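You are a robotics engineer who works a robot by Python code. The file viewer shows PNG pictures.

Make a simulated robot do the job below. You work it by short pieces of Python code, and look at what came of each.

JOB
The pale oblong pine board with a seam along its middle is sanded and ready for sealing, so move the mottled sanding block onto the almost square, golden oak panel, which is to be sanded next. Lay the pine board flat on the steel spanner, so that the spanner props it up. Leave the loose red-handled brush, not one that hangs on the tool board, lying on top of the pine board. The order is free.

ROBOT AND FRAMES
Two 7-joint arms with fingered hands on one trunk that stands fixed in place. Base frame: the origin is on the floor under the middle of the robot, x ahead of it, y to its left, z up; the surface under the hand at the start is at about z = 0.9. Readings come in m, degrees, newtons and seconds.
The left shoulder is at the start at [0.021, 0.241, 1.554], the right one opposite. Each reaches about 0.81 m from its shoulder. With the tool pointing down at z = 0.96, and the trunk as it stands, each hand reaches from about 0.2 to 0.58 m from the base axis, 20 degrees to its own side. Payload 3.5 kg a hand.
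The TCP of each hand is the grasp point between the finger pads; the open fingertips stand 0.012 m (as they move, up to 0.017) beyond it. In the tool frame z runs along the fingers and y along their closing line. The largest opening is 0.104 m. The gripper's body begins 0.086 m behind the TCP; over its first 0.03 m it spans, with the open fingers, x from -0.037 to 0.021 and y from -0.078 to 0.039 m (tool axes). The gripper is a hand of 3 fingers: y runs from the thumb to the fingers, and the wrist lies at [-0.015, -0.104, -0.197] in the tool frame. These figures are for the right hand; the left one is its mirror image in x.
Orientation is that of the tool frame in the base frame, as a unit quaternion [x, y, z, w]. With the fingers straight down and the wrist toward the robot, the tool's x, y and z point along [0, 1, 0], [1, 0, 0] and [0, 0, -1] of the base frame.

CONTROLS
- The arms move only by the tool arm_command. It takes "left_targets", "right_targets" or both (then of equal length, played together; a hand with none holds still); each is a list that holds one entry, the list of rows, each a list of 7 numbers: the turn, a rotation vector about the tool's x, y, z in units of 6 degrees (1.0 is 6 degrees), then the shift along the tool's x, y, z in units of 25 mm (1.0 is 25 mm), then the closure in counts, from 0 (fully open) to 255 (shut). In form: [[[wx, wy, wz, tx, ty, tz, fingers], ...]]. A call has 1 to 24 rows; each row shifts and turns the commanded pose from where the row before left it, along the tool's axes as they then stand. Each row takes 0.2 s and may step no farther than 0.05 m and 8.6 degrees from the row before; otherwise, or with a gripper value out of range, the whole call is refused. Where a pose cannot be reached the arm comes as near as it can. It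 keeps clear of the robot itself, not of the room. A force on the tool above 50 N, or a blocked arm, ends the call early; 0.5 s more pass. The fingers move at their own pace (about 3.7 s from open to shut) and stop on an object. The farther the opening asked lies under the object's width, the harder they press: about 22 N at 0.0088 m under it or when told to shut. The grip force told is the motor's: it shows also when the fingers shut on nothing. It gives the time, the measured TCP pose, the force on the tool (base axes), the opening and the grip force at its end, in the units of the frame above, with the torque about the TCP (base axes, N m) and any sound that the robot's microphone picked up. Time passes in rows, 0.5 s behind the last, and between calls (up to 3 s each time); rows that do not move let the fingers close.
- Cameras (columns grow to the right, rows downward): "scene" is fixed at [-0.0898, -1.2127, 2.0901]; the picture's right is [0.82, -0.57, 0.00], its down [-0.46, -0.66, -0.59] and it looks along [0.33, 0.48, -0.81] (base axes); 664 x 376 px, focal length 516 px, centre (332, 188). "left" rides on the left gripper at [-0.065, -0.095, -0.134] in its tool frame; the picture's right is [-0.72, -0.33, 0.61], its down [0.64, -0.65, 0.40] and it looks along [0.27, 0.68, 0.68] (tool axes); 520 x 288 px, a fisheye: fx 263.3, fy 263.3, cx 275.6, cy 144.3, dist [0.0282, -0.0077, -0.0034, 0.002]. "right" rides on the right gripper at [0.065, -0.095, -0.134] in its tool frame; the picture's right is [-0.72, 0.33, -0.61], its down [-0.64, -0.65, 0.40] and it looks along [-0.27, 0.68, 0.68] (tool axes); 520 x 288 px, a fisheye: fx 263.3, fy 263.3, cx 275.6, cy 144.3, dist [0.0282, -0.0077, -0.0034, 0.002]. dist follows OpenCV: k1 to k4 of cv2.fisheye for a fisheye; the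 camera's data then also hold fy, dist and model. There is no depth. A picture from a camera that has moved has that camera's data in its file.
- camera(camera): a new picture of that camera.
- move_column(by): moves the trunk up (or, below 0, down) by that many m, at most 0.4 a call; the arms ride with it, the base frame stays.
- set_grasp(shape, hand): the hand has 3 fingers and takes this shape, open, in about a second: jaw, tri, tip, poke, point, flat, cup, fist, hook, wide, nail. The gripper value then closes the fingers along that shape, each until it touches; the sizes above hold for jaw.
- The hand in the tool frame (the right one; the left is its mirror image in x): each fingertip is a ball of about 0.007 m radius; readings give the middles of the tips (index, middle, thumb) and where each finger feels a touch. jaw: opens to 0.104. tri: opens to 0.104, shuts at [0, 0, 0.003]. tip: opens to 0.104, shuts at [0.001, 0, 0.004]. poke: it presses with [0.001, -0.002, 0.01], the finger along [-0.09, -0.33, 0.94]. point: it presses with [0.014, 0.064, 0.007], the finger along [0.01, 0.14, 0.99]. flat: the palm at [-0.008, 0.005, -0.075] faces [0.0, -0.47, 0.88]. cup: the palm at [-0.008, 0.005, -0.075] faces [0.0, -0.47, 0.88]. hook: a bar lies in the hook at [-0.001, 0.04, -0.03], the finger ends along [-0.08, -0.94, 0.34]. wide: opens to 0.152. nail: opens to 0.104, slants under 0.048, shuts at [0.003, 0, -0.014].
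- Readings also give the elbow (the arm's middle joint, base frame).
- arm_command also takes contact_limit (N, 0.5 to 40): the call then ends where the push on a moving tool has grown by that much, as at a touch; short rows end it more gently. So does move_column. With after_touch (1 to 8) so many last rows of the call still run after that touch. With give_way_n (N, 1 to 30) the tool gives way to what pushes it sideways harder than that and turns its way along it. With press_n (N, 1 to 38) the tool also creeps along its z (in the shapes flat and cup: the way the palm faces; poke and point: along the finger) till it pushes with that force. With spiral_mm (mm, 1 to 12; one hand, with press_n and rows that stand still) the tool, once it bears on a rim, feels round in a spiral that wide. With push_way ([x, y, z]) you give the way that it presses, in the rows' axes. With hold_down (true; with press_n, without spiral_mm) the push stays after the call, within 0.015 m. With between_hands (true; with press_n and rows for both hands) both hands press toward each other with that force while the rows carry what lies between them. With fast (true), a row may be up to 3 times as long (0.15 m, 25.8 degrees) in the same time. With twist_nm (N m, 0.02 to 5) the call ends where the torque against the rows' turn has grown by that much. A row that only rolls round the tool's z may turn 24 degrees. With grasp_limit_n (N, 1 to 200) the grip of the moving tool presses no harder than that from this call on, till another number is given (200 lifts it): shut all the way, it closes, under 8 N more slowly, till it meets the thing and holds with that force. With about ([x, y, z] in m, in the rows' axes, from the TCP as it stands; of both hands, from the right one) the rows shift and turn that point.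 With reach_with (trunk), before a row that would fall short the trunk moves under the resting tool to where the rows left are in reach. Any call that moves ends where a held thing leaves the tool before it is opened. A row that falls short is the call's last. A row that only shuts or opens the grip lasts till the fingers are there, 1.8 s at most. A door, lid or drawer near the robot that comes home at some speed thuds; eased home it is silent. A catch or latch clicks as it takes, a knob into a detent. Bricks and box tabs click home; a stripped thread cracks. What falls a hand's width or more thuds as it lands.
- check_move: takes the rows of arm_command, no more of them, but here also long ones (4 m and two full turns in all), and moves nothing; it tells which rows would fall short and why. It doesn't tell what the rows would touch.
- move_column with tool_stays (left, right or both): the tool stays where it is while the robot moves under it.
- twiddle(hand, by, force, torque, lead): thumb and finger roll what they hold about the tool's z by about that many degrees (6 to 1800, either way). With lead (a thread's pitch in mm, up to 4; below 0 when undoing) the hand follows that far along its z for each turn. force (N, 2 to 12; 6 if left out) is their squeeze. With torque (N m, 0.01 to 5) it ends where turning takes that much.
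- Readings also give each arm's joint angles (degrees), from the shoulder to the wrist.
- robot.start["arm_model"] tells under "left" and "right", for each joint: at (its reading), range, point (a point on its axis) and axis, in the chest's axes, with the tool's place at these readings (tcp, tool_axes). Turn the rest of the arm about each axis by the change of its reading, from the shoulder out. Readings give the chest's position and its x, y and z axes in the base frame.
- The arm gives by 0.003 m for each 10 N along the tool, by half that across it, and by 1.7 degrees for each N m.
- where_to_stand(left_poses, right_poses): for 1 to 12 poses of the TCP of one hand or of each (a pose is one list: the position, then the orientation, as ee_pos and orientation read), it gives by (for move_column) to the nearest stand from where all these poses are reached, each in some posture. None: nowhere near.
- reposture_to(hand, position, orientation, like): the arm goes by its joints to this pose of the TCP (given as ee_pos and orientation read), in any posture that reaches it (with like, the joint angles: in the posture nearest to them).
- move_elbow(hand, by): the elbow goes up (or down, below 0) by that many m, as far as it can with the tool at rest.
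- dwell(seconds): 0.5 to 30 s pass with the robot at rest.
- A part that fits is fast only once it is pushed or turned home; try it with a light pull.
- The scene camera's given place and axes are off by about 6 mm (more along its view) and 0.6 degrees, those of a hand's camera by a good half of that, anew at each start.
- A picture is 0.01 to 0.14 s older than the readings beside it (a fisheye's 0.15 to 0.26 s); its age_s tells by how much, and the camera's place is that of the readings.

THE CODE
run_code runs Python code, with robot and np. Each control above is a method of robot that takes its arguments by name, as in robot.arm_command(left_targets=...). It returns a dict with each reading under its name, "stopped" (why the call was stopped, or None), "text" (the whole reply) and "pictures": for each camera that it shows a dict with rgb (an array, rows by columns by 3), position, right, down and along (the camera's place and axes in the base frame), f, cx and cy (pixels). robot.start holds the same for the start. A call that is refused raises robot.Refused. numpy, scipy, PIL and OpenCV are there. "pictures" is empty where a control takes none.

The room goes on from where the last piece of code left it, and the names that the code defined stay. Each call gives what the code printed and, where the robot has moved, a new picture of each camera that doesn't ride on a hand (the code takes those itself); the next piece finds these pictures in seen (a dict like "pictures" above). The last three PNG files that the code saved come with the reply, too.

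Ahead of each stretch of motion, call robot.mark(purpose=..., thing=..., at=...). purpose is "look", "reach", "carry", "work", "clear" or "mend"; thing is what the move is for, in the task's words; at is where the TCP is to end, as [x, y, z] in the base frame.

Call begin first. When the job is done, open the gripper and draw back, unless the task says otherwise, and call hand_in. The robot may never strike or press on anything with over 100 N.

Request:
begin()

```text
The code runs in /workdir/runs/start0.
t: 0.0
left_ee_pos: [0.283, -0.0301, 1.1073]
left_orientation: [0.708, 0.707, 0.0, 0.0]
left_force: [-0.3, 0.3, -0.1]
left_torque: [0.01, -0.03, 0.03]
left_grip_width: 0.1036
left_finger_force: 0.0
left_shape: jaw
left_fingertips: [[-0.006, 0.0579, 0.0029], [0.0112, 0.0586, 0.0046], [0.0004, -0.0585, 0.0022]]
left_joint angles: [14.3, 7.2, -72.5, 107.5, -19.6, -93.4, 70.3]
left_elbow: [0.1002, 0.2488, 1.2638]
right_ee_pos: [0.1332, -0.5773, 1.1994]
right_orientation: [0.708, 0.706, 0.001, 0.0]
right_force: [0.4, -0.7, -0.1]
right_torque: [0.01, 0.03, -0.01]
right_grip_width: 0.1038
right_finger_force: 0.1
right_shape: jaw
right_fingertips: [[0.0057, 0.0585, 0.0028], [-0.0105, 0.0588, 0.0042], [0.0006, -0.0594, 0.0019]]
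right_joint angles: [-41.5, 22.7, 68.7, 108.7, 74.3, -77.7, -44.9]
right_elbow: [-0.1482, -0.3798, 1.3471]
trunk travel left (down, up): [-0.648, 0.106]
chest position: [0.0003, 0.0003, 1.5541]
chest axes: [[1.0, 0.0, -0.0024], [0.0, 1.0, 0.0], [0.0024, 0.0, 1.0]]
at 0 s; pictures: scene
```

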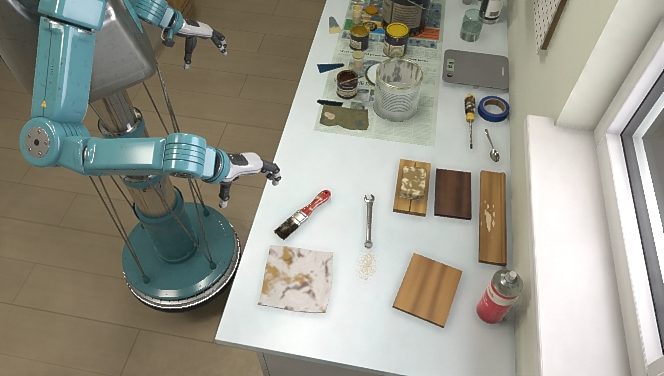

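```python
from PIL import Image
import cv2, json
print(robot.start.keys())
print(robot.start['arm_model'])
p=robot.start['pictures']['scene']
print({k:v for k,v in p.items() if k!='rgb'})
im=Image.fromarray(p['rgb'])
im.crop((240,130,540,350)).resize((1500,1100),Image.LANCZOS).save('a.png')
r=robot.camera(camera='right'); print(r['text'])
Image.fromarray(r['pictures']['right']['rgb']).resize((1040,576),Image.LANCZOS).save('b.png')
l=robot.camera(camera='left')
Image.fromarray(l['pictures']['left']['rgb']).resize((1040,576),Image.LANCZOS).save('c.png')
print({k:v for k,v in r['pictures']['right'].items() if k!='rgb'})
```

```text
dict_keys(['stopped', 'text', 't', 'left_ee_pos', 'left_orientation', 'left_force', 'left_torque', 'left_grip_width', 'left_finger_force', 'left_shape', 'left_fingertips', 'left_joint angles', 'left_elbow', 'right_ee_pos', 'right_orientation', 'right_force', 'right_torque', 'right_grip_width', 'right_finger_force', 'right_shape', 'right_fingertips', 'right_joint angles', 'right_elbow', 'trunk travel left (down, up)', 'chest position', 'chest axes', 'pictures', 'arm_model'])
{'left': {'at': [14.28, 7.2, -72.47, 107.51, -19.65, -93.37, 70.31], 'range': [[-66.0, 170.0], [-23.0, 147.0], [-147.0, 147.0], [2.0, 144.0], [-164.0, 164.0], [-115.0, 115.0], [-172.0, 172.0]], 'point': [[0.02, 0.1735, 0.0], [0.02, 0.2405, 0.0], [0.0421, 0.2519, -0.087], [0.1031, 0.2511, -0.2912], [0.1333, 0.1627, -0.2956], [0.1773, -0.0153, -0.2483], [0.2106, -0.0153, -0.2922]], 'axis': [[0.0, -1.0, 0.0], [0.9691, 0.0, 0.2467], [-0.2448, -0.1254, 0.9614], [-0.9148, -0.2988, -0.2719], [-0.2328, 0.9399, -0.2497], [-0.7505, -0.3369, -0.5685], [-0.6038, -0.0002, 0.7972]], 'slides': [False, False, False, False, False, False, False], 'tcp': [0.2823, -0.0303, -0.4453], 'tool_axes':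 [[-0.0002, 1.0, 0.0002], [1.0, 0.0002, 0.0024], [0.0024, 0.0002, -1.0]]}, 'right': {'at': [-41.5, 22.71, 68.66, 108.72, 74.33, -77.74, -44.9], 'range': [[-66.0, 170.0], [-23.0, 147.0], [-147.0, 147.0], [2.0, 144.0], [-164.0, 164.0], [-115.0, 115.0], [-172.0, 172.0]], 'point': [[0.02, -0.1735, 0.0], [0.02, -0.2405, 0.0], [-0.0353, -0.2755, -0.0625], [-0.1497, -0.3817, -0.2076], [-0.101, -0.4615, -0.204], [0.0277, -0.5921, -0.1569], [0.0609, -0.5921, -0.2008]], 'axis': [[0.0, -1.0, 0.0], [-0.749, 0.0, 0.6626], [-0.6112, -0.3861, -0.6909], [-0.6045, -0.3357, 0.7224], [0.68, -0.6898, 0.2485], [-0.5627, -0.7083, -0.4262], [0.6037, 0.0, -0.7972]], 'slides': [False, False, False, False, False, False, False], 'tcp': [0.1326, -0.577, -0.3539], 'tool_axes': [[0.0, 1.0, 0.0001], [1.0, 0.0, 0.0024], [0.0024, 0.0001, -1.0]]}}
{'position': array([-0.0898, -1.2127,  2.0901]), 'right': array([ 0.8227, -0.5684,  0.    ]), 'down': array([-0.4593, -0.6647, -0.5892]), 'along': array([ 0.3349,  0.4848, -0.808 ]), 'f': 516.5, 'cx': 332.0, 'cy': 188.0, 'age_s': 0.039}
taken
{'position': array([ 0.0377, -0.5119,  1.3334]), 'right': array([ 0.3271, -0.7196,  0.6126]), 'down': array([-0.6518, -0.6411, -0.4051]), 'along': array([ 0.6843, -0.2667, -0.6787]), 'f': 263.3, 'cx': 275.6, 'cy': 144.3, 'fy': 263.3, 'dist': array([ 0.0282, -0.0077, -0.0034,  0.002 ]), 'model': 'fisheye', 'age_s': 0.249}
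at 0 s; pictures: a.png, b.png, c.png
```

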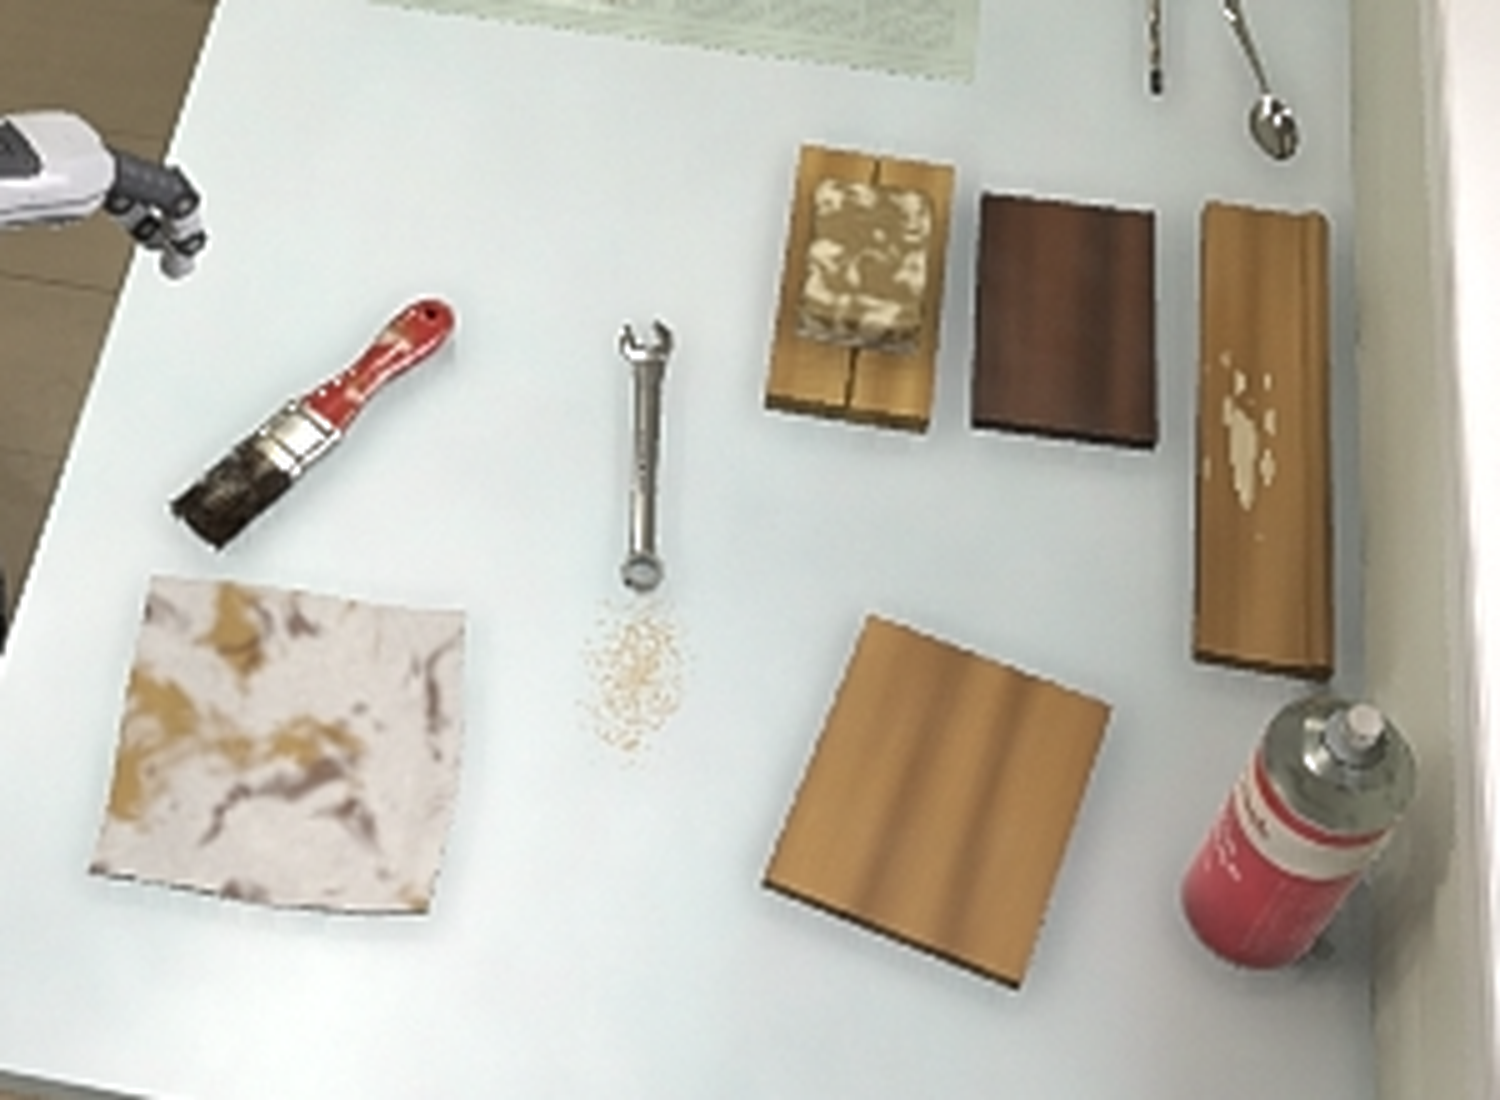

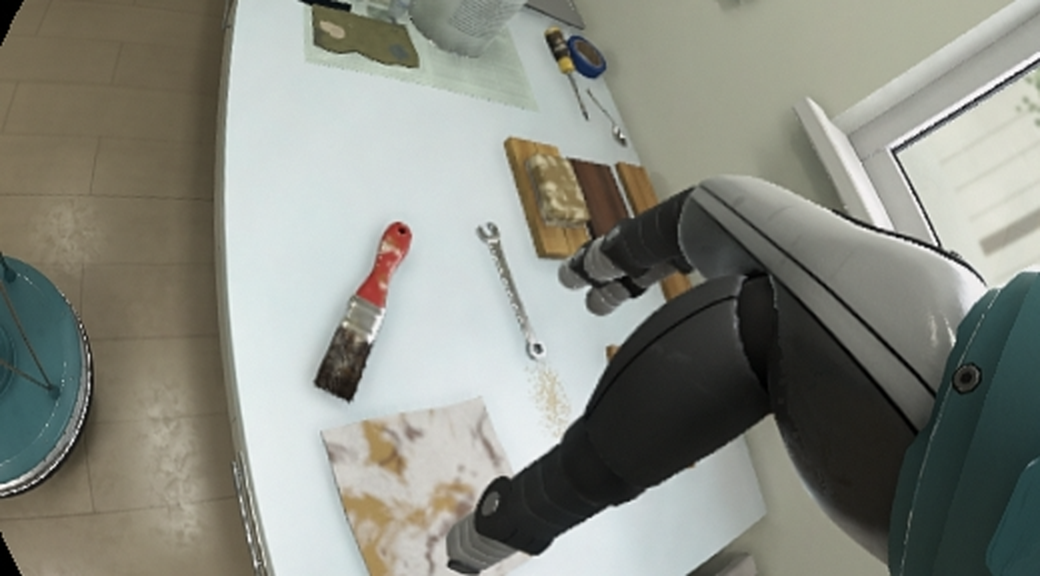

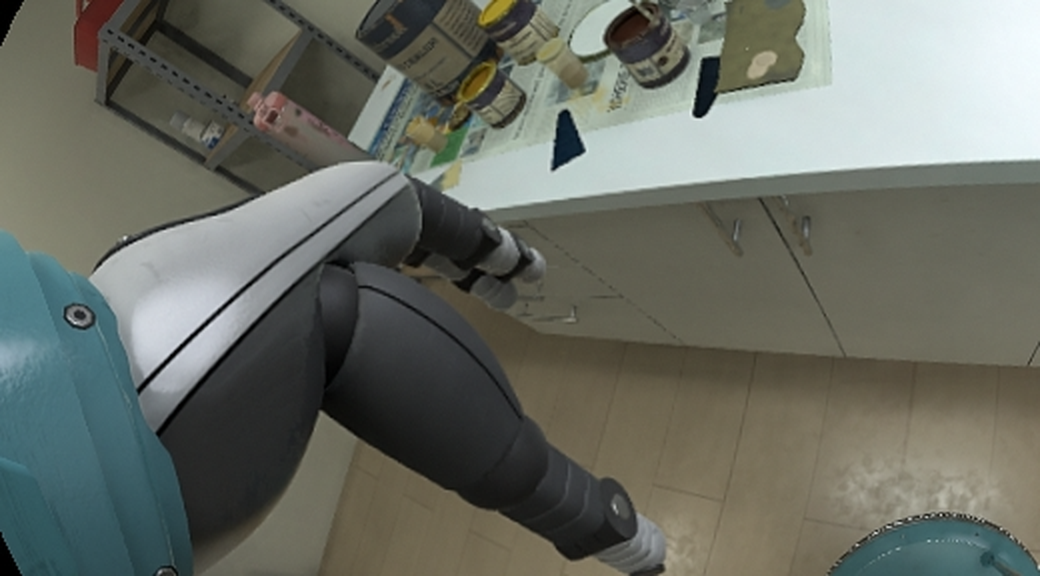

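```python
from scipy.spatial.transform import Rotation as Rot
np.set_printoptions(precision=4,suppress=True)
def ray(p,u,v):
    if p.get('model')=='fisheye':
        K=np.array([[p['f'],0,p['cx']],[0,p['fy'],p['cy']],[0,0,1]])
        xy=cv2.fisheye.undistortPoints(np.array([[[u,v]]],float),K,np.array(p['dist'],float))[0,0]
    else:
        xy=[(u-p['cx'])/p['f'],(v-p['cy'])/p['f']]
    d=np.array(p['along'])+xy[0]*np.array(p['right'])+xy[1]*np.array(p['down'])
    return np.array(p['position']),d/np.linalg.norm(d)
def bp(p,u,v,z):
    o,d=ray(p,u,v); return o+d*(z-o[2])/d[2]
def proj(p,X):
    X=np.atleast_2d(X)-np.array(p['position'])
    c=np.stack([X@p['right'],X@p['down'],X@p['along']],1)
    if p.get('model')=='fisheye':
        r=np.hypot(c[:,0],c[:,1]); th=np.arctan2(r,c[:,2]); k=p['dist']
        td=th*(1+k[0]*th**2+k[1]*th**4+k[2]*th**6+k[3]*th**8)
        return np.stack([p['cx']+p['f']*td*c[:,0]/r,p['cy']+p['fy']*td*c[:,1]/r],1)
    return np.stack([p['cx']+p['f']*c[:,0]/c[:,2],p['cy']+p['f']*c[:,1]/c[:,2]],1)
def tri(obs):
    A=np.zeros((3,3));b=np.zeros(3);R=[]
    for p,u,v in obs:
        o,d=ray(p,u,v);M=np.eye(3)-np.outer(d,d);A+=M;b+=M@o;R.append((o,M))
    X=np.linalg.solve(A,b)
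    return X,[float(np.linalg.norm(M@(X-o))) for o,M in R]
def zoom(p,box,s,name,pts=None,step=10):
    from PIL import ImageDraw
    im=Image.fromarray(p['rgb'] if isinstance(p,dict) else p).crop(box).resize(((box[2]-box[0])*s,(box[3]-box[1])*s),Image.BICUBIC)
    d=ImageDraw.Draw(im)
    for u in range((box[0]//step+1)*step,box[2],step):
        x=(u-box[0]+.5)*s; d.line([(x,0),(x,8)],fill='blue'); d.text((x+2,8),str(u),fill='blue')
    for v in range((box[1]//step+1)*step,box[3],step):
        y=(v-box[1]+.5)*s; d.line([(0,y),(8,y)],fill='blue'); d.text((10,y-5),str(v),fill='blue')
    if pts is not None:
        for u,v in pts:
            x=(u-box[0]+.5)*s;y=(v-box[1]+.5)*s
            d.ellipse([x-3,y-3,x+3,y+3],outline='magenta',fill='magenta')
    im.save(name)
def avg(cam,n=8):
    ps=[robot.camera(camera=cam)['pictures'][cam] for i in range(n)]
    p=dict(ps[-1]); p['rgb']=np.clip(np.mean([q['rgb'].astype(float) for q in ps],0)+.5,0,255).astype(np.uint8); return p
S0=avg('scene'); R0=avg('right'); L0=avg('left',2)
zoom(S0,(380,150,480,230),12,'a.png')
zoom(S0,(265,180,385,260),12,'b.png')
zoom(R0,(145,55,335,210),7,'c.png')
```

```text
at 0 s; pictures: a.png, b.png, c.png
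```

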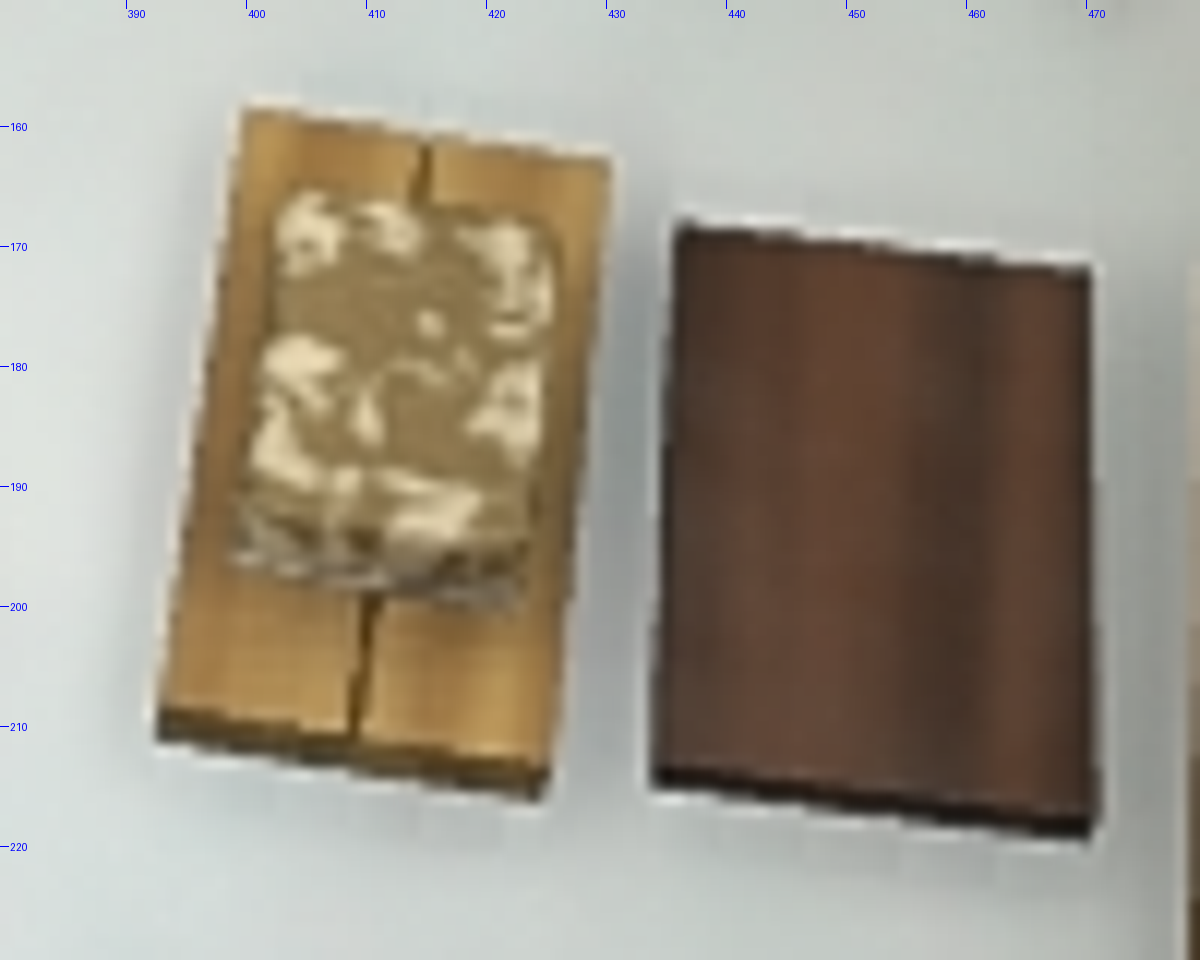

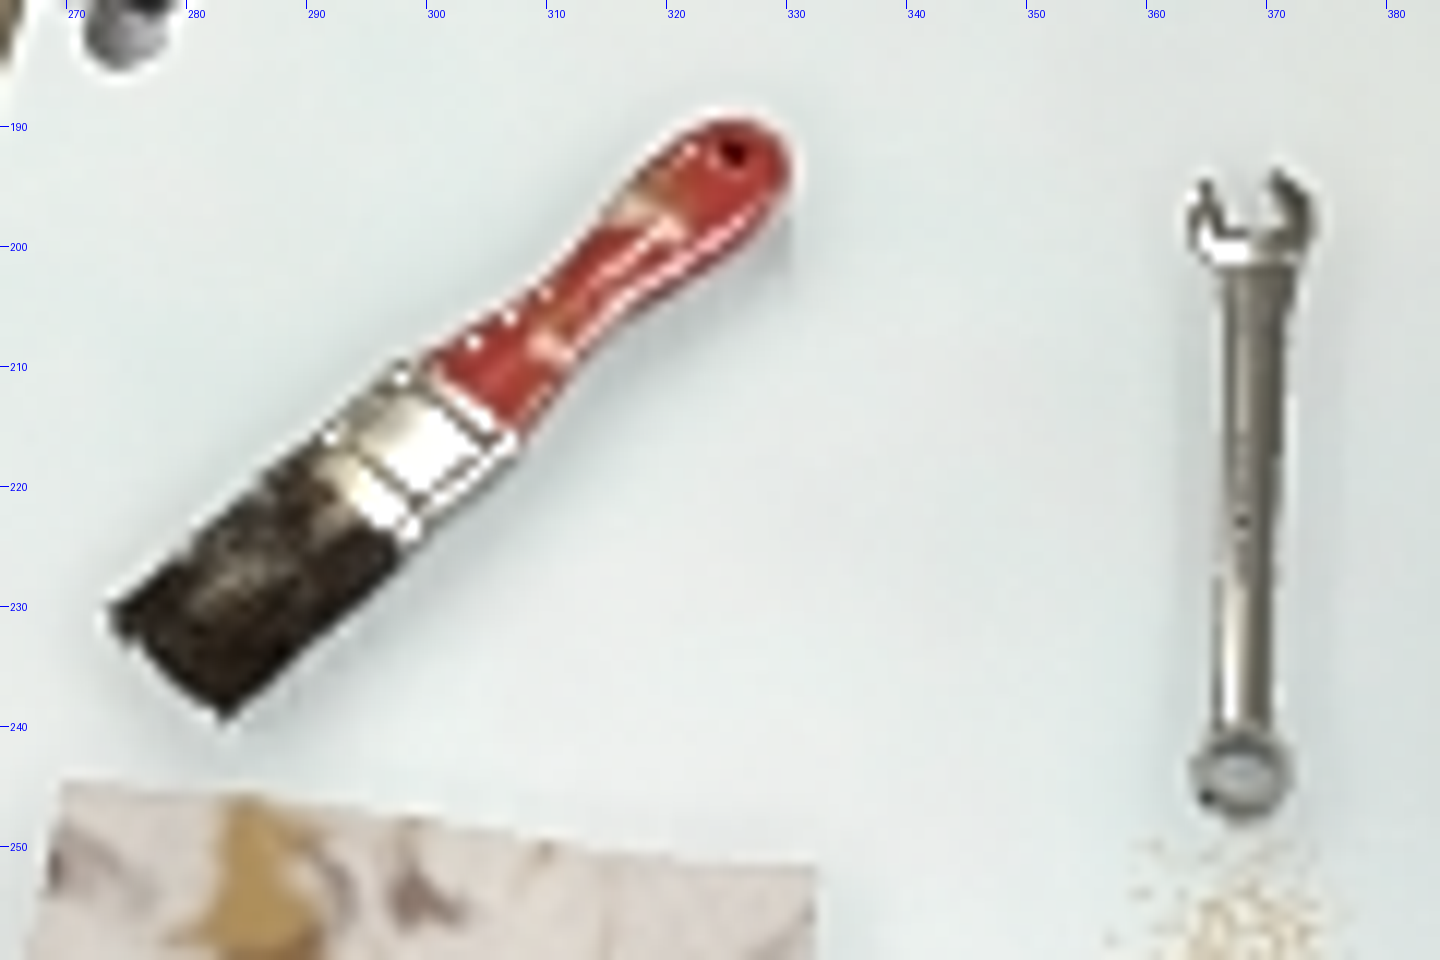

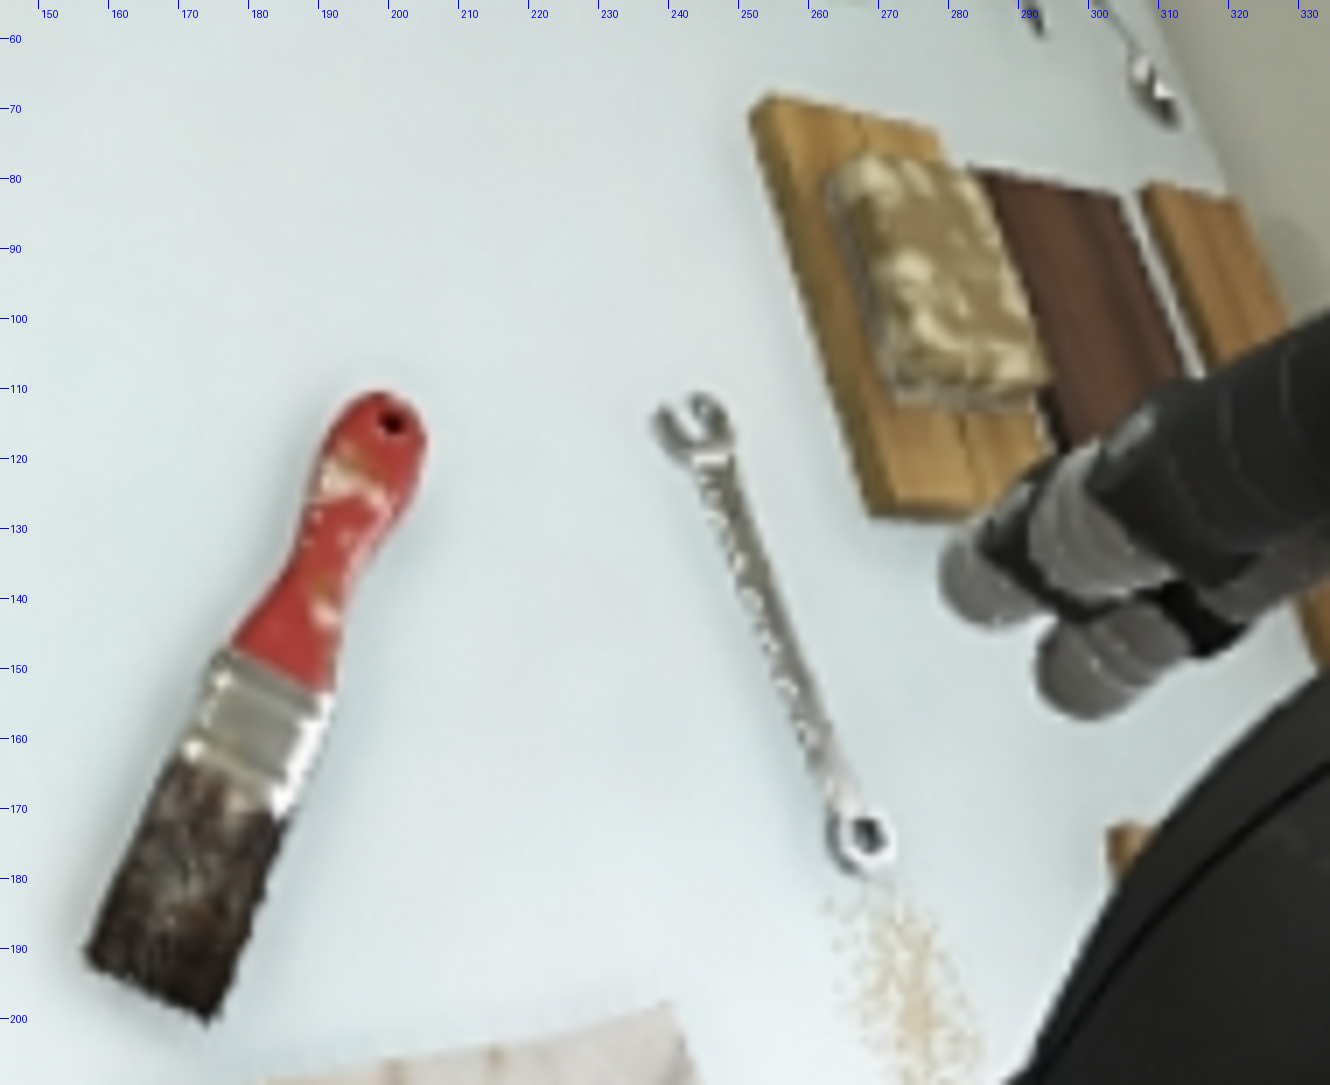

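```python
F={
'hole':((325.6,192.1),(200.6,114.9)),
'ring':((367.8,244.0),(268.3,173.7)),
'jaw':((368.3,198.7),(244.0,117.8)),
'bFL':((399.7,158.2),(254.8,67.8)),
'bFR':((430.2,162.6),(277.8,73.0)),
'bNLtop':((392.7,208.2),(272.0,126.0)),
'bNLbot':((392.4,211.2),(268.7,128.3)),
'clothFR':((332.5,251.7),(240.2,197.6)),
'bristleR':((283.1,239.5),(174.2,200.8)),
'bristleL':((273.4,230.2),(156.5,190.6)),
'darkFR':((470.3,171.6),(304.3,82.6)),
}
for k,(a,b) in F.items():
    X,e=tri([(S0,*a),(R0,*b)]); print(k,X,np.round(e,4), 'scene@.9',bp(S0,*a,0.9), 'hand@.9',bp(R0,*b,0.9))
zoom(S0,(380,240,540,340),8,'a.png')
zoom(S0,(0,0,664,376),2,'b.png',step=50)
zoom(S0,(205,140,295,220),12,'c.png',pts=proj(S0,np.array(robot.start['right_ee_pos'])+Rot.from_quat(robot.start['right_orientation']).apply(robot.start['right_fingertips'])))
```

```text
hole [ 0.3789 -0.5042  0.9113] [0.0033 0.0033] scene@.9 [ 0.3804 -0.5002  0.9   ] hand@.9 [ 0.3918 -0.5023  0.9   ]
ring [ 0.3831 -0.6994  0.8996] [0.0059 0.0059] scene@.9 [ 0.3772 -0.7031  0.9   ] hand@.9 [ 0.3898 -0.6982  0.9   ]
jaw [ 0.4702 -0.5834  0.897 ] [0.0028 0.0028] scene@.9 [ 0.4662 -0.5872  0.9   ] hand@.9 [ 0.4706 -0.5817  0.9   ]
bFL [ 0.6286 -0.5253  0.9094] [0.0031 0.0031] scene@.9 [ 0.6317 -0.5229  0.9   ] hand@.9 [ 0.646  -0.5238  0.9   ]
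bFR [ 0.6953 -0.5864  0.9047] [0.0035 0.0035] scene@.9 [ 0.6953 -0.5872  0.9   ] hand@.9 [ 0.7077 -0.5855  0.9   ]
bNLtop [ 0.5035 -0.6509  0.9056] [0.004 0.004] scene@.9 [ 0.5025 -0.6513  0.9   ] hand@.9 [ 0.5147 -0.6515  0.9   ]
bNLbot [ 0.5042 -0.6511  0.8911] [0.0045 0.0045] scene@.9 [ 0.4956 -0.6587  0.9   ] hand@.9 [ 0.5004 -0.6469  0.9   ]
clothFR [ 0.2919 -0.6666  0.8994] [0.0044 0.0044] scene@.9 [ 0.2873 -0.6691  0.9   ] hand@.9 [ 0.2964 -0.6657  0.9   ]
bristleR [ 0.204  -0.5627  0.8999] [0.0038 0.0038] scene@.9 [ 0.2002 -0.5642  0.9   ] hand@.9 [ 0.2079 -0.562   0.9   ]
bristleL [ 0.1957 -0.5276  0.9078] [0.0037 0.0037] scene@.9 [ 0.1938 -0.5246  0.9   ] hand@.9 [ 0.2025 -0.5272  0.9   ]
darkFR [ 0.7726 -0.6764  0.8998] [0.0033 0.0033] scene@.9 [ 0.7693 -0.6794  0.9   ] hand@.9 [ 0.7774 -0.6751  0.9   ]
at 0 s; pictures: a.png, b.png, c.png
```

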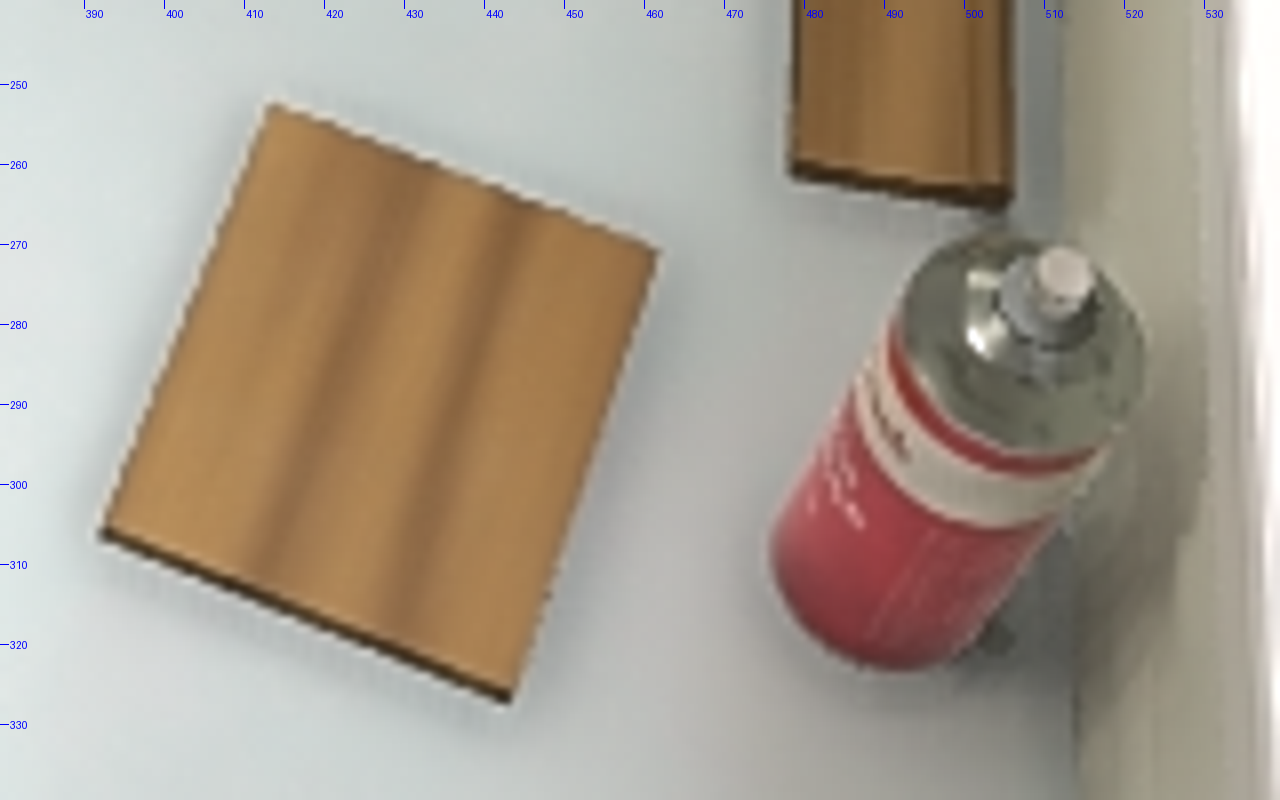

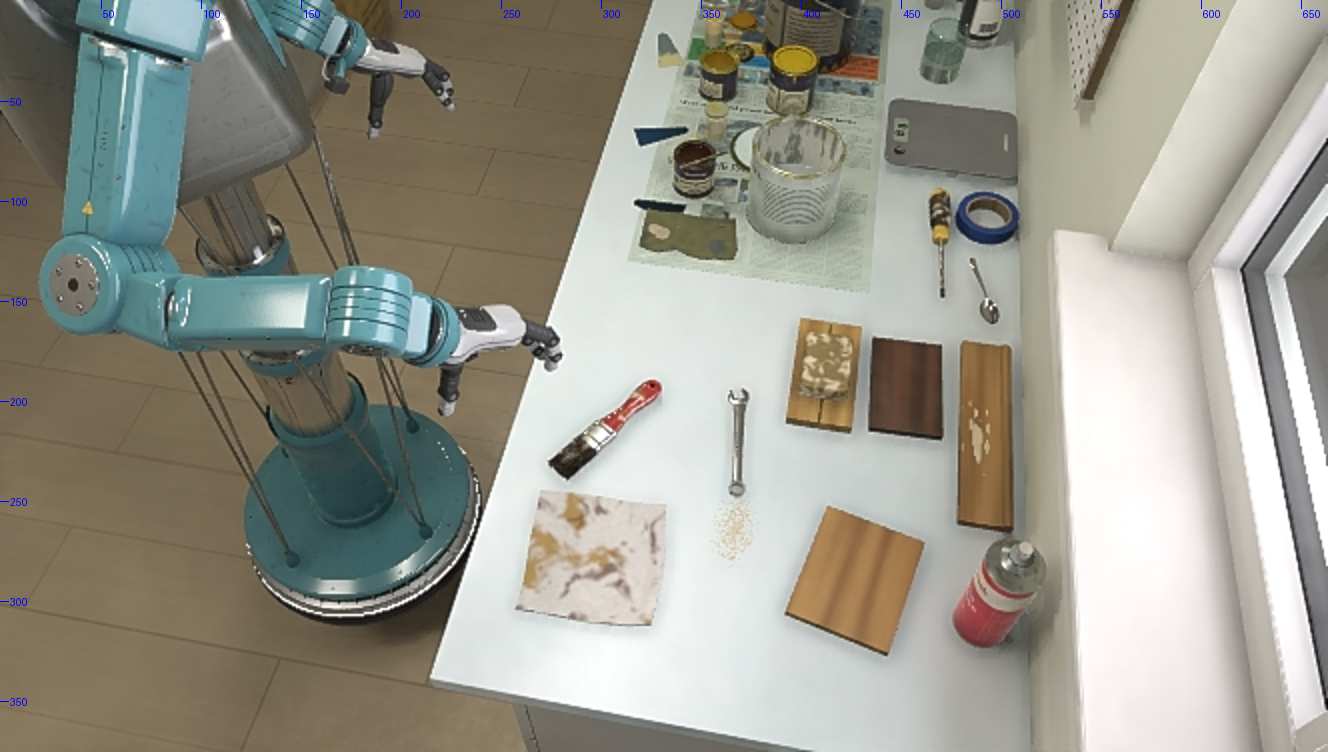

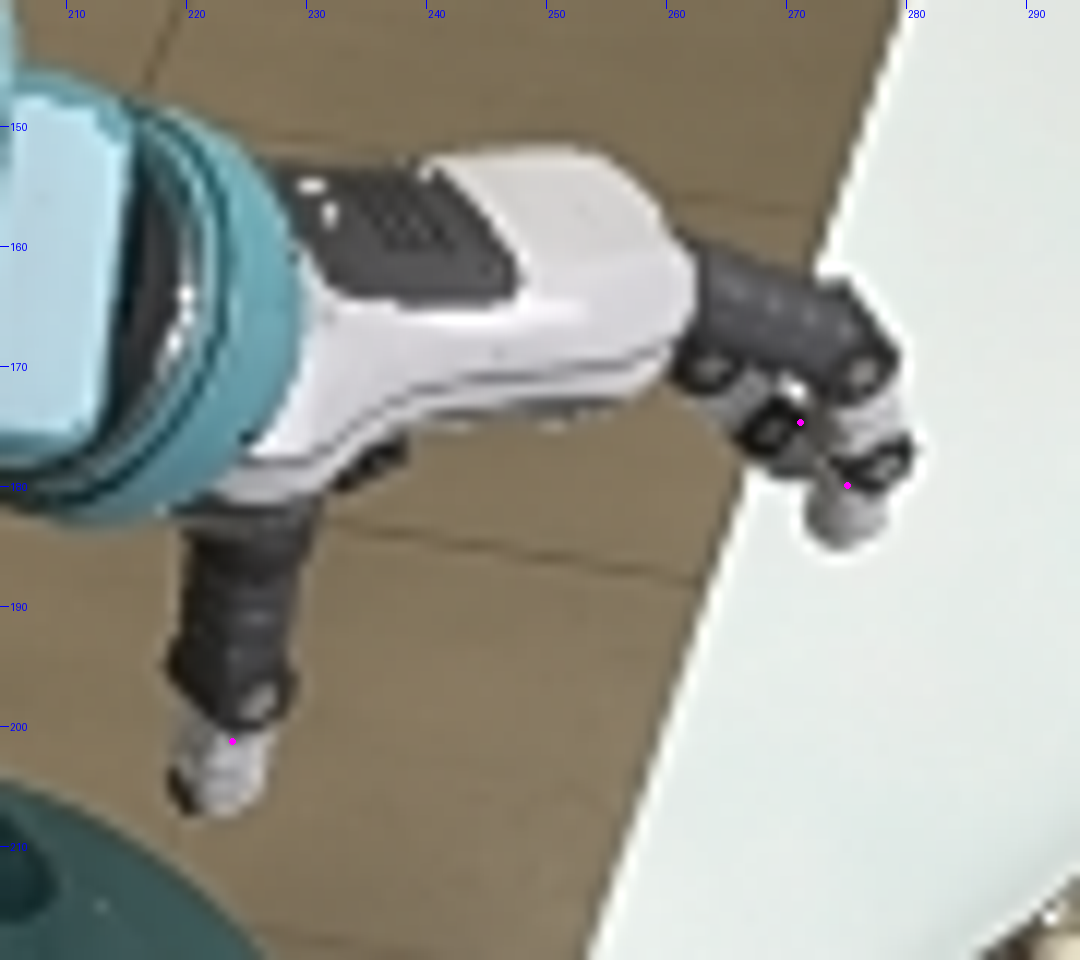

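```python
oak=np.array([bp(S0,u,v-2.6,0.905) for u,v in [(413,252),(462,270.5),(443.5,326),(392,305)]]); print(oak,oak.mean(0))
print('can',bp(S0,492,308-2.6,0.895), bp(S0,512,274-2.6,1.08))
def Rz(yaw,tilt=0,roll=0):
    a=np.radians(yaw); y=np.array([np.cos(a),np.sin(a),0]); z=np.array([0,0,-1.]); x=np.cross(y,z)
    return Rot.from_matrix(np.stack([x,y,z],1))*Rot.from_euler('x',-tilt,degrees=True)*Rot.from_euler('y',roll,degrees=True)
print(Rz(0).as_quat(), Rz(0,10).apply([0,0,1]))
def P(p,R): return [float(x) for x in p]+[float(x) for x in R.as_quat()]
poses={'block':P([0.603,-0.612,0.925],Rz(-45)),'blockup':P([0.603,-0.612,1.0],Rz(-45)),'oak':P([*oak.mean(0)[:2],0.92],Rz(-55)),'oakup':P([*oak.mean(0)[:2],0.98],Rz(-55)),
'board':P([0.598,-0.618,0.905],Rz(-45)),'sp':P([0.427,-0.64,0.91],Rz(-37)),'brush':P([0.28,-0.527,0.905],Rz(-77)),'brushup':P([0.28,-0.527,1.0],Rz(-77))}
for k,v in poses.items():
    print(k,robot.where_to_stand(right_poses=[v])['text'])
print(robot.where_to_stand(right_poses=list(poses.values())))
```

```text
[[ 0.4627 -0.7853  0.905 ]
 [ 0.5309 -0.8978  0.905 ]
 [ 0.393  -0.9814  0.905 ]
 [ 0.3253 -0.8698  0.905 ]] [ 0.428  -0.8836  0.905 ]
can [ 0.526  -1.0127  0.895 ] [ 0.5225 -1.0121  1.08  ]
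[0.7071 0.7071 0.     0.    ] [ 0.1736  0.     -0.9848]
block by: -0.6
blockup by: -0.5
oak by: None
oakup by: None
board by: -0.6
sp by: -0.3
brush by: -0.1
brushup by: 0.0
{'stopped': None, 'text': 'by: None', 'by': None, 'pictures': {}}
at 0 s; pictures: scene
```

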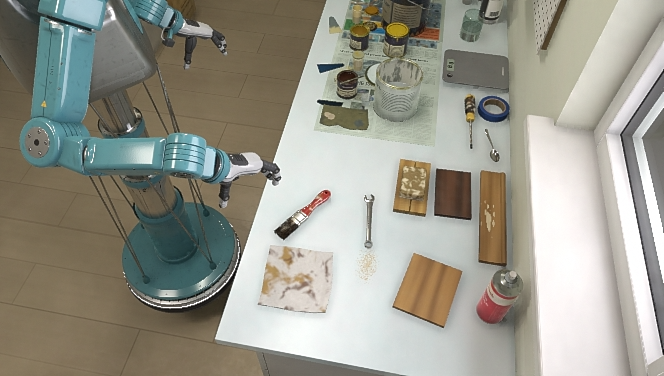

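```python
print('edge',bp(S0,216,341-2.6,0.897),bp(S0,327,0-2.6,0.897),bp(S0,400,372-2.6,0.897))
print('back',bp(S0,513,300-2.6,0.897),bp(S0,508,50-2.6,0.897))
oc=oak.mean(0)
for tilt in [10,15,20,25,30,35,40,45]:
    out=[]
    for k,p,yaw in [('block',[0.603,-0.612,0.925],-45),('board',[0.598,-0.618,0.905],-45),('oakC',[oc[0],oc[1],0.92],-58),('oak-2',[oc[0]-.0106,oc[1]+.017,0.92],-58),('oak-3',[oc[0]-.016,oc[1]+.0254,0.92],-58)]:
        out.append((k,robot.where_to_stand(right_poses=[P(p,Rz(yaw,tilt))])['by']))
    print(tilt,out)
M=robot.start['arm_model']['right']
pts=np.array(M['point']);print(np.linalg.norm(pts[3]-pts[1]),np.linalg.norm(pts[5]-pts[3]))
```

```text
edge [-0.0698 -0.7025  0.897 ] [0.9131 0.2734 0.897 ] [ 0.2416 -1.0052  0.897 ]
back [ 0.5829 -1.0275  0.897 ] [ 1.274 -0.343  0.897]
10 [('block', -0.6), ('board', -0.6), ('oakC', None), ('oak-2', None), ('oak-3', -0.5)]
15 [('block', -0.5), ('board', -0.5), ('oakC', None), ('oak-2', -0.5), ('oak-3', -0.5)]
20 [('block', -0.5), ('board', -0.5), ('oakC', -0.5), ('oak-2', -0.5), ('oak-3', -0.5)]
25 [('block', -0.4), ('board', -0.5), ('oakC', -0.5), ('oak-2', -0.5), ('oak-3', -0.5)]
30 [('block', -0.4), ('board', -0.4), ('oakC', -0.6), ('oak-2', -0.6), ('oak-3', -0.6)]
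35 [('block', -0.4), ('board', -0.4), ('oakC', -0.6), ('oak-2', -0.6), ('oak-3', -0.6)]
40 [('block', -0.4), ('board', -0.4), ('oakC', -0.6), ('oak-2', -0.6), ('oak-3', -0.6)]
45 [('block', -0.4), ('board', -0.4), ('oakC', -0.6), ('oak-2', -0.6), ('oak-3', -0.6)]
0.30304007985743403 0.27983818538576893
at 0 s; pictures: scene
```

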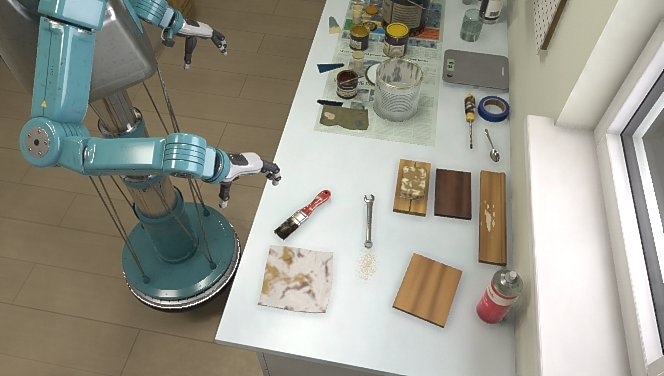

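```python
from scipy.optimize import least_squares
q0=np.array(M['at']);ax=np.array(M['axis']);ax/=np.linalg.norm(ax,axis=1)[:,None];rng=np.array(M['range'])
T0=np.array(M['tool_axes']).T
def fk(q):
    R=np.eye(3);t=np.zeros(3);js=[]
    for i in range(7):
        js.append(R@pts[i]+t)
        Ri=Rot.from_rotvec(ax[i]*np.radians(q[i]-q0[i])).as_matrix()
        t=t+R@(pts[i]-Ri@pts[i]);R=R@Ri
    return R@np.array(M['tcp'])+t,R@T0,np.array(js)
for e in [2,5,10,15,20,25,30,40]:
    q=q0.copy();q[3]=e;p_,R_,js=fk(q);print(e,np.linalg.norm(js[5]-js[1]))
p_,R_,js=fk(q0);wt=R_.T@(js[5]-p_);print(wt)
def need(p,R,dz):
    w=np.array(p)+R.apply(wt); return np.linalg.norm(w-np.array([0.0203,-0.2402,1.554+dz])),w[2]
for tilt in [0,5,10,15,20,25,30]:
    print(tilt,[(k,np.round(need(p,Rz(yaw,tilt),-0.5),3)) for k,p,yaw in [('block',[0.603,-0.612,0.925],-45),('board',[0.598,-0.618,0.905],-45),('oakC',[oc[0],oc[1],0.92],-58),('oak-2',[oc[0]-.0106,oc[1]+.017,0.92],-58),('oak-3',[oc[0]-.016,oc[1]+.0254,0.92],-58)]])
for yaw in [0,-30,-60,-90]:
    out=[]
    for d in np.arange(0.56,0.86,0.02):
        p=[0.02+d*np.cos(np.radians(yaw)),-0.24+d*np.sin(np.radians(yaw)),0.92]
        out.append((round(float(d),2),robot.where_to_stand(right_poses=[P(p,Rz(yaw))])['by']))
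    print(yaw,out)
```

```text
2 0.5809543820766881
5 0.5819932986163606
10 0.5828396344269703
15 0.5825782611217252
20 0.5812096786115016
25 0.5787365045605234
30 0.5751634696674746
40 0.564747250467191
[-0.0151 -0.1044 -0.1973]
0 [('block', array([0.59 , 1.122])), ('board', array([0.587, 1.102])), ('oakC', array([0.66 , 1.117])), ('oak-2', array([0.64 , 1.117])), ('oak-3', array([0.63 , 1.117]))]
5 [('block', array([0.573, 1.112])), ('board', array([0.57 , 1.092])), ('oakC', array([0.643, 1.107])), ('oak-2', array([0.623, 1.107])), ('oak-3', array([0.613, 1.107]))]
10 [('block', array([0.556, 1.101])), ('board', array([0.554, 1.081])), ('oakC', array([0.626, 1.096])), ('oak-2', array([0.606, 1.096])), ('oak-3', array([0.596, 1.096]))]
15 [('block', array([0.541, 1.089])), ('board', array([0.539, 1.069])), ('oakC', array([0.611, 1.084])), ('oak-2', array([0.591, 1.084])), ('oak-3', array([0.581, 1.084]))]
20 [('block', array([0.527, 1.075])), ('board', array([0.525, 1.055])), ('oakC', array([0.596, 1.07 ])), ('oak-2', array([0.576, 1.07 ])), ('oak-3', array([0.566, 1.07 ]))]
25 [('block', array([0.515, 1.06 ])), ('board', array([0.514, 1.04 ])), ('oakC', array([0.584, 1.055])), ('oak-2', array([0.564, 1.055])), ('oak-3', array([0.554, 1.055]))]
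30 [('block', array([0.504, 1.044])), ('board', array([0.504, 1.024])), ('oakC', array([0.573, 1.039])), ('oak-2', array([0.553, 1.039])), ('oak-3', array([0.543, 1.039]))]
0 [(0.56, -0.3), (0.58, -0.3), (0.6, -0.4), (0.62, -0.4), (0.64, -0.5), (0.66, -0.5), (0.68, -0.6), (0.7, -0.6), (0.72, -0.6), (0.74, -0.6), (0.76, -0.6), (0.78, None), (0.8, None), (0.82, None), (0.84, None)]
-30 [(0.56, -0.3), (0.58, -0.3), (0.6, -0.4), (0.62, -0.4), (0.64, -0.5), (0.66, -0.6), (0.68, -0.6), (0.7, -0.6), (0.72, -0.6), (0.74, -0.6), (0.76, None), (0.78, None), (0.8, None), (0.82, None), (0.84, None)]
-60 [(0.56, -0.3), (0.58, -0.4), (0.6, -0.4), (0.62, -0.5), (0.64, -0.5), (0.66, -0.5), (0.68, -0.5), (0.7, None), (0.72, None), (0.74, None), (0.76, None), (0.78, None), (0.8, None), (0.82, None), (0.84, None)]
-90 [(0.56, -0.4), (0.58, -0.4), (0.6, -0.4), (0.62, -0.4), (0.64, -0.4), (0.66, None), (0.68, None), (0.7, None), (0.72, None), (0.74, None), (0.76, None), (0.78, None), (0.8, None), (0.82, None), (0.84, None)]
at 0 s; pictures: scene
```

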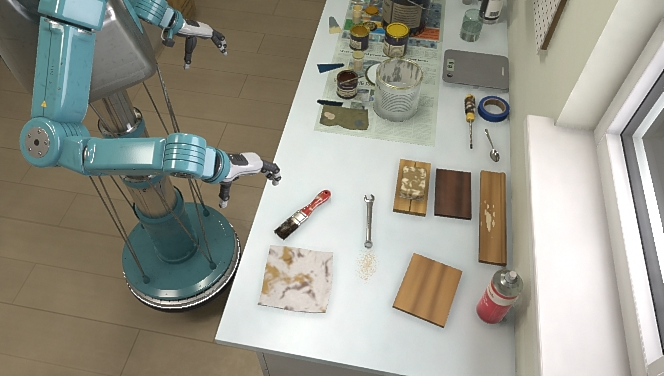

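```python
import time
t0=time.time()
def wts(w,yaw,tilt=20):
    R=Rz(yaw,tilt); return robot.where_to_stand(right_poses=[P(np.array(w)-R.apply(wt),R)])['by']
res={}
for yaw,wz in [(0,1.1),(-90,1.1),(-58,1.08),(0,0.9),(-90,0.9)]:
    out=[];last='x'
    for d in np.arange(0.30,0.72,0.01):
        b=wts([0.02+d*np.cos(np.radians(yaw)),-0.24+d*np.sin(np.radians(yaw)),wz],yaw)
        if b!=last: out.append((round(float(d),2),b))
        last=b
        if b is None: break
    print(yaw,wz,out,round(time.time()-t0))
    if time.time()-t0>60: break
```

```text
0 1.1 [(0.3, -0.1), (0.32, -0.2), (0.42, -0.3), (0.48, -0.4), (0.54, -0.5), (0.57, -0.6), (0.68, None)] 2
-90 1.1 [(0.3, -0.1), (0.32, -0.2), (0.4, -0.3), (0.45, -0.4), (0.55, None)] 3
-58 1.08 [(0.3, -0.2), (0.4, -0.3), (0.46, -0.4), (0.5, -0.5), (0.6, -0.6), (0.61, None)] 4
0 0.9 [(0.3, -0.3), (0.35, -0.4), (0.47, -0.5), (0.55, -0.6), (0.7, None)] 6
-90 0.9 [(0.3, -0.3), (0.32, -0.4), (0.4, -0.5), (0.44, -0.6), (0.54, None)] 7
at 0 s; pictures: scene
```

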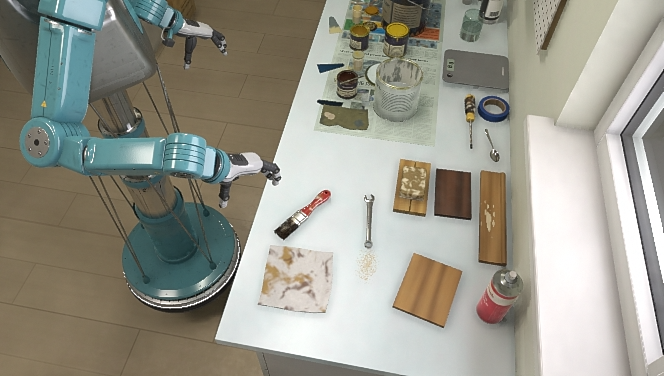

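```python
from scipy.spatial.transform import Slerp
last=dict(robot.start)
def pose(r=None):
    r=r or last; return np.array(r['right_ee_pos'],float),Rot.from_quat(r['right_orientation'])
def show(r):
    global last
    last=r
    print('stopped:',r['stopped'])
    print('\n'.join(l for l in r['text'].split('\n') if not l.startswith('left_') or l.startswith('left_ee') or l.startswith('left_force')))
def path(way,grip,v=0.16,w=30,blend=0.04,start=None,nmin=3,ease=(True,True)):
    """way: list of (pos,Rot); smooth path with rounded corners -> rows"""
    p0,R0_=start or pose()
    Ps=np.array([p0]+[np.array(a,float) for a,b in way]);Rs=Rot.concatenate([R0_]+[b for a,b in way])
    seg=[max(np.linalg.norm(Ps[i+1]-Ps[i])/v,np.degrees((Rs[i].inv()*Rs[i+1]).magnitude())/w,1e-3) for i in range(len(way))]
    ts=np.r_[0,np.cumsum(seg)];T=ts[-1];sl=Slerp(ts,Rs)
    def at(t):
        h=min(blend/v,t,T-t) if len(way)>1 else 0
        tt=np.clip(np.linspace(t-h,t+h,21),0,T)
        return np.array([np.interp(tt,ts,Ps[:,k]).mean() for k in range(3)]),sl(tt).mean()
    n=max(nmin,int(np.ceil(T/0.2))+int(ease[0])+int(ease[1])); n=min(n,24)
    sp=np.ones(n)
    for i,f in enumerate([1/3,2/3]):
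        if i<n:
            if ease[0]: sp[i]=min(sp[i],f)
            if ease[1]: sp[n-1-i]=min(sp[n-1-i],f)
    tk=np.cumsum(sp)/sp.sum()*T
    rows=[];pp,RR=p0,R0_;tr=[]
    for t in tk:
        p,R=at(min(t,T))
        rows.append([*map(float,np.degrees((RR.inv()*R).as_rotvec())/6),*map(float,RR.inv().apply(p-pp)/0.025),float(grip)])
        pp,RR=p,R;tr.append(p)
    path.trace=np.array(tr)
    return rows
def chk(rows): print(robot.check_move(right_targets=[rows])['text'])
def run(rows,**k):
    r=robot.arm_command(right_targets=[rows],**k);show(r);return r
def camat(p,R):
    c=dict(R0);p0,Rs=pose(robot.start)
    c['position']=np.array(p)+R.apply(Rs.inv().apply(R0['position']-p0))
    for k in ['right','down','along']: c[k]=R.apply(Rs.inv().apply(R0[k]))
    return c
key=np.array([[0.6286,-0.5253,.91],[0.6953,-0.5864,.91],[0.5035,-0.6509,.91],[0.568,-0.713,.91],[.47,-.583,.9],[.427,-.641,.9],[.383,-.7,.9],*oak,[.379,-.504,.91],[.29,-.525,.91],[.2,-.545,.9]])
H=([0.43,-0.60,1.06],Rz(-45,8))
zoom(R0,(0,0,520,288),2,'a.png',pts=proj(camat(*H),key),step=50)
rows=path([H],0);print(len(rows));chk(rows)
print(robot.check_move(right_targets=[rows]))
```

```text
13
every row is in reach
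right fingertips at the last pose, as now bent (base frame): [[0.475, -0.636, 1.065], [0.463, -0.649, 1.064], [0.388, -0.558, 1.05]]
{'stopped': None, 'text': 'every row is in reach\nright fingertips at the last pose, as now bent (base frame): [[0.475, -0.636, 1.065], [0.463, -0.649, 1.064], [0.388, -0.558, 1.05]]', 'every row is in reach': '', 'right fingertips at the last pose, as now bent (base frame)': [[0.475, -0.636, 1.065], [0.463, -0.649, 1.064], [0.388, -0.558, 1.05]], 'pictures': {}}
at 0 s; pictures: scene, a.png
```

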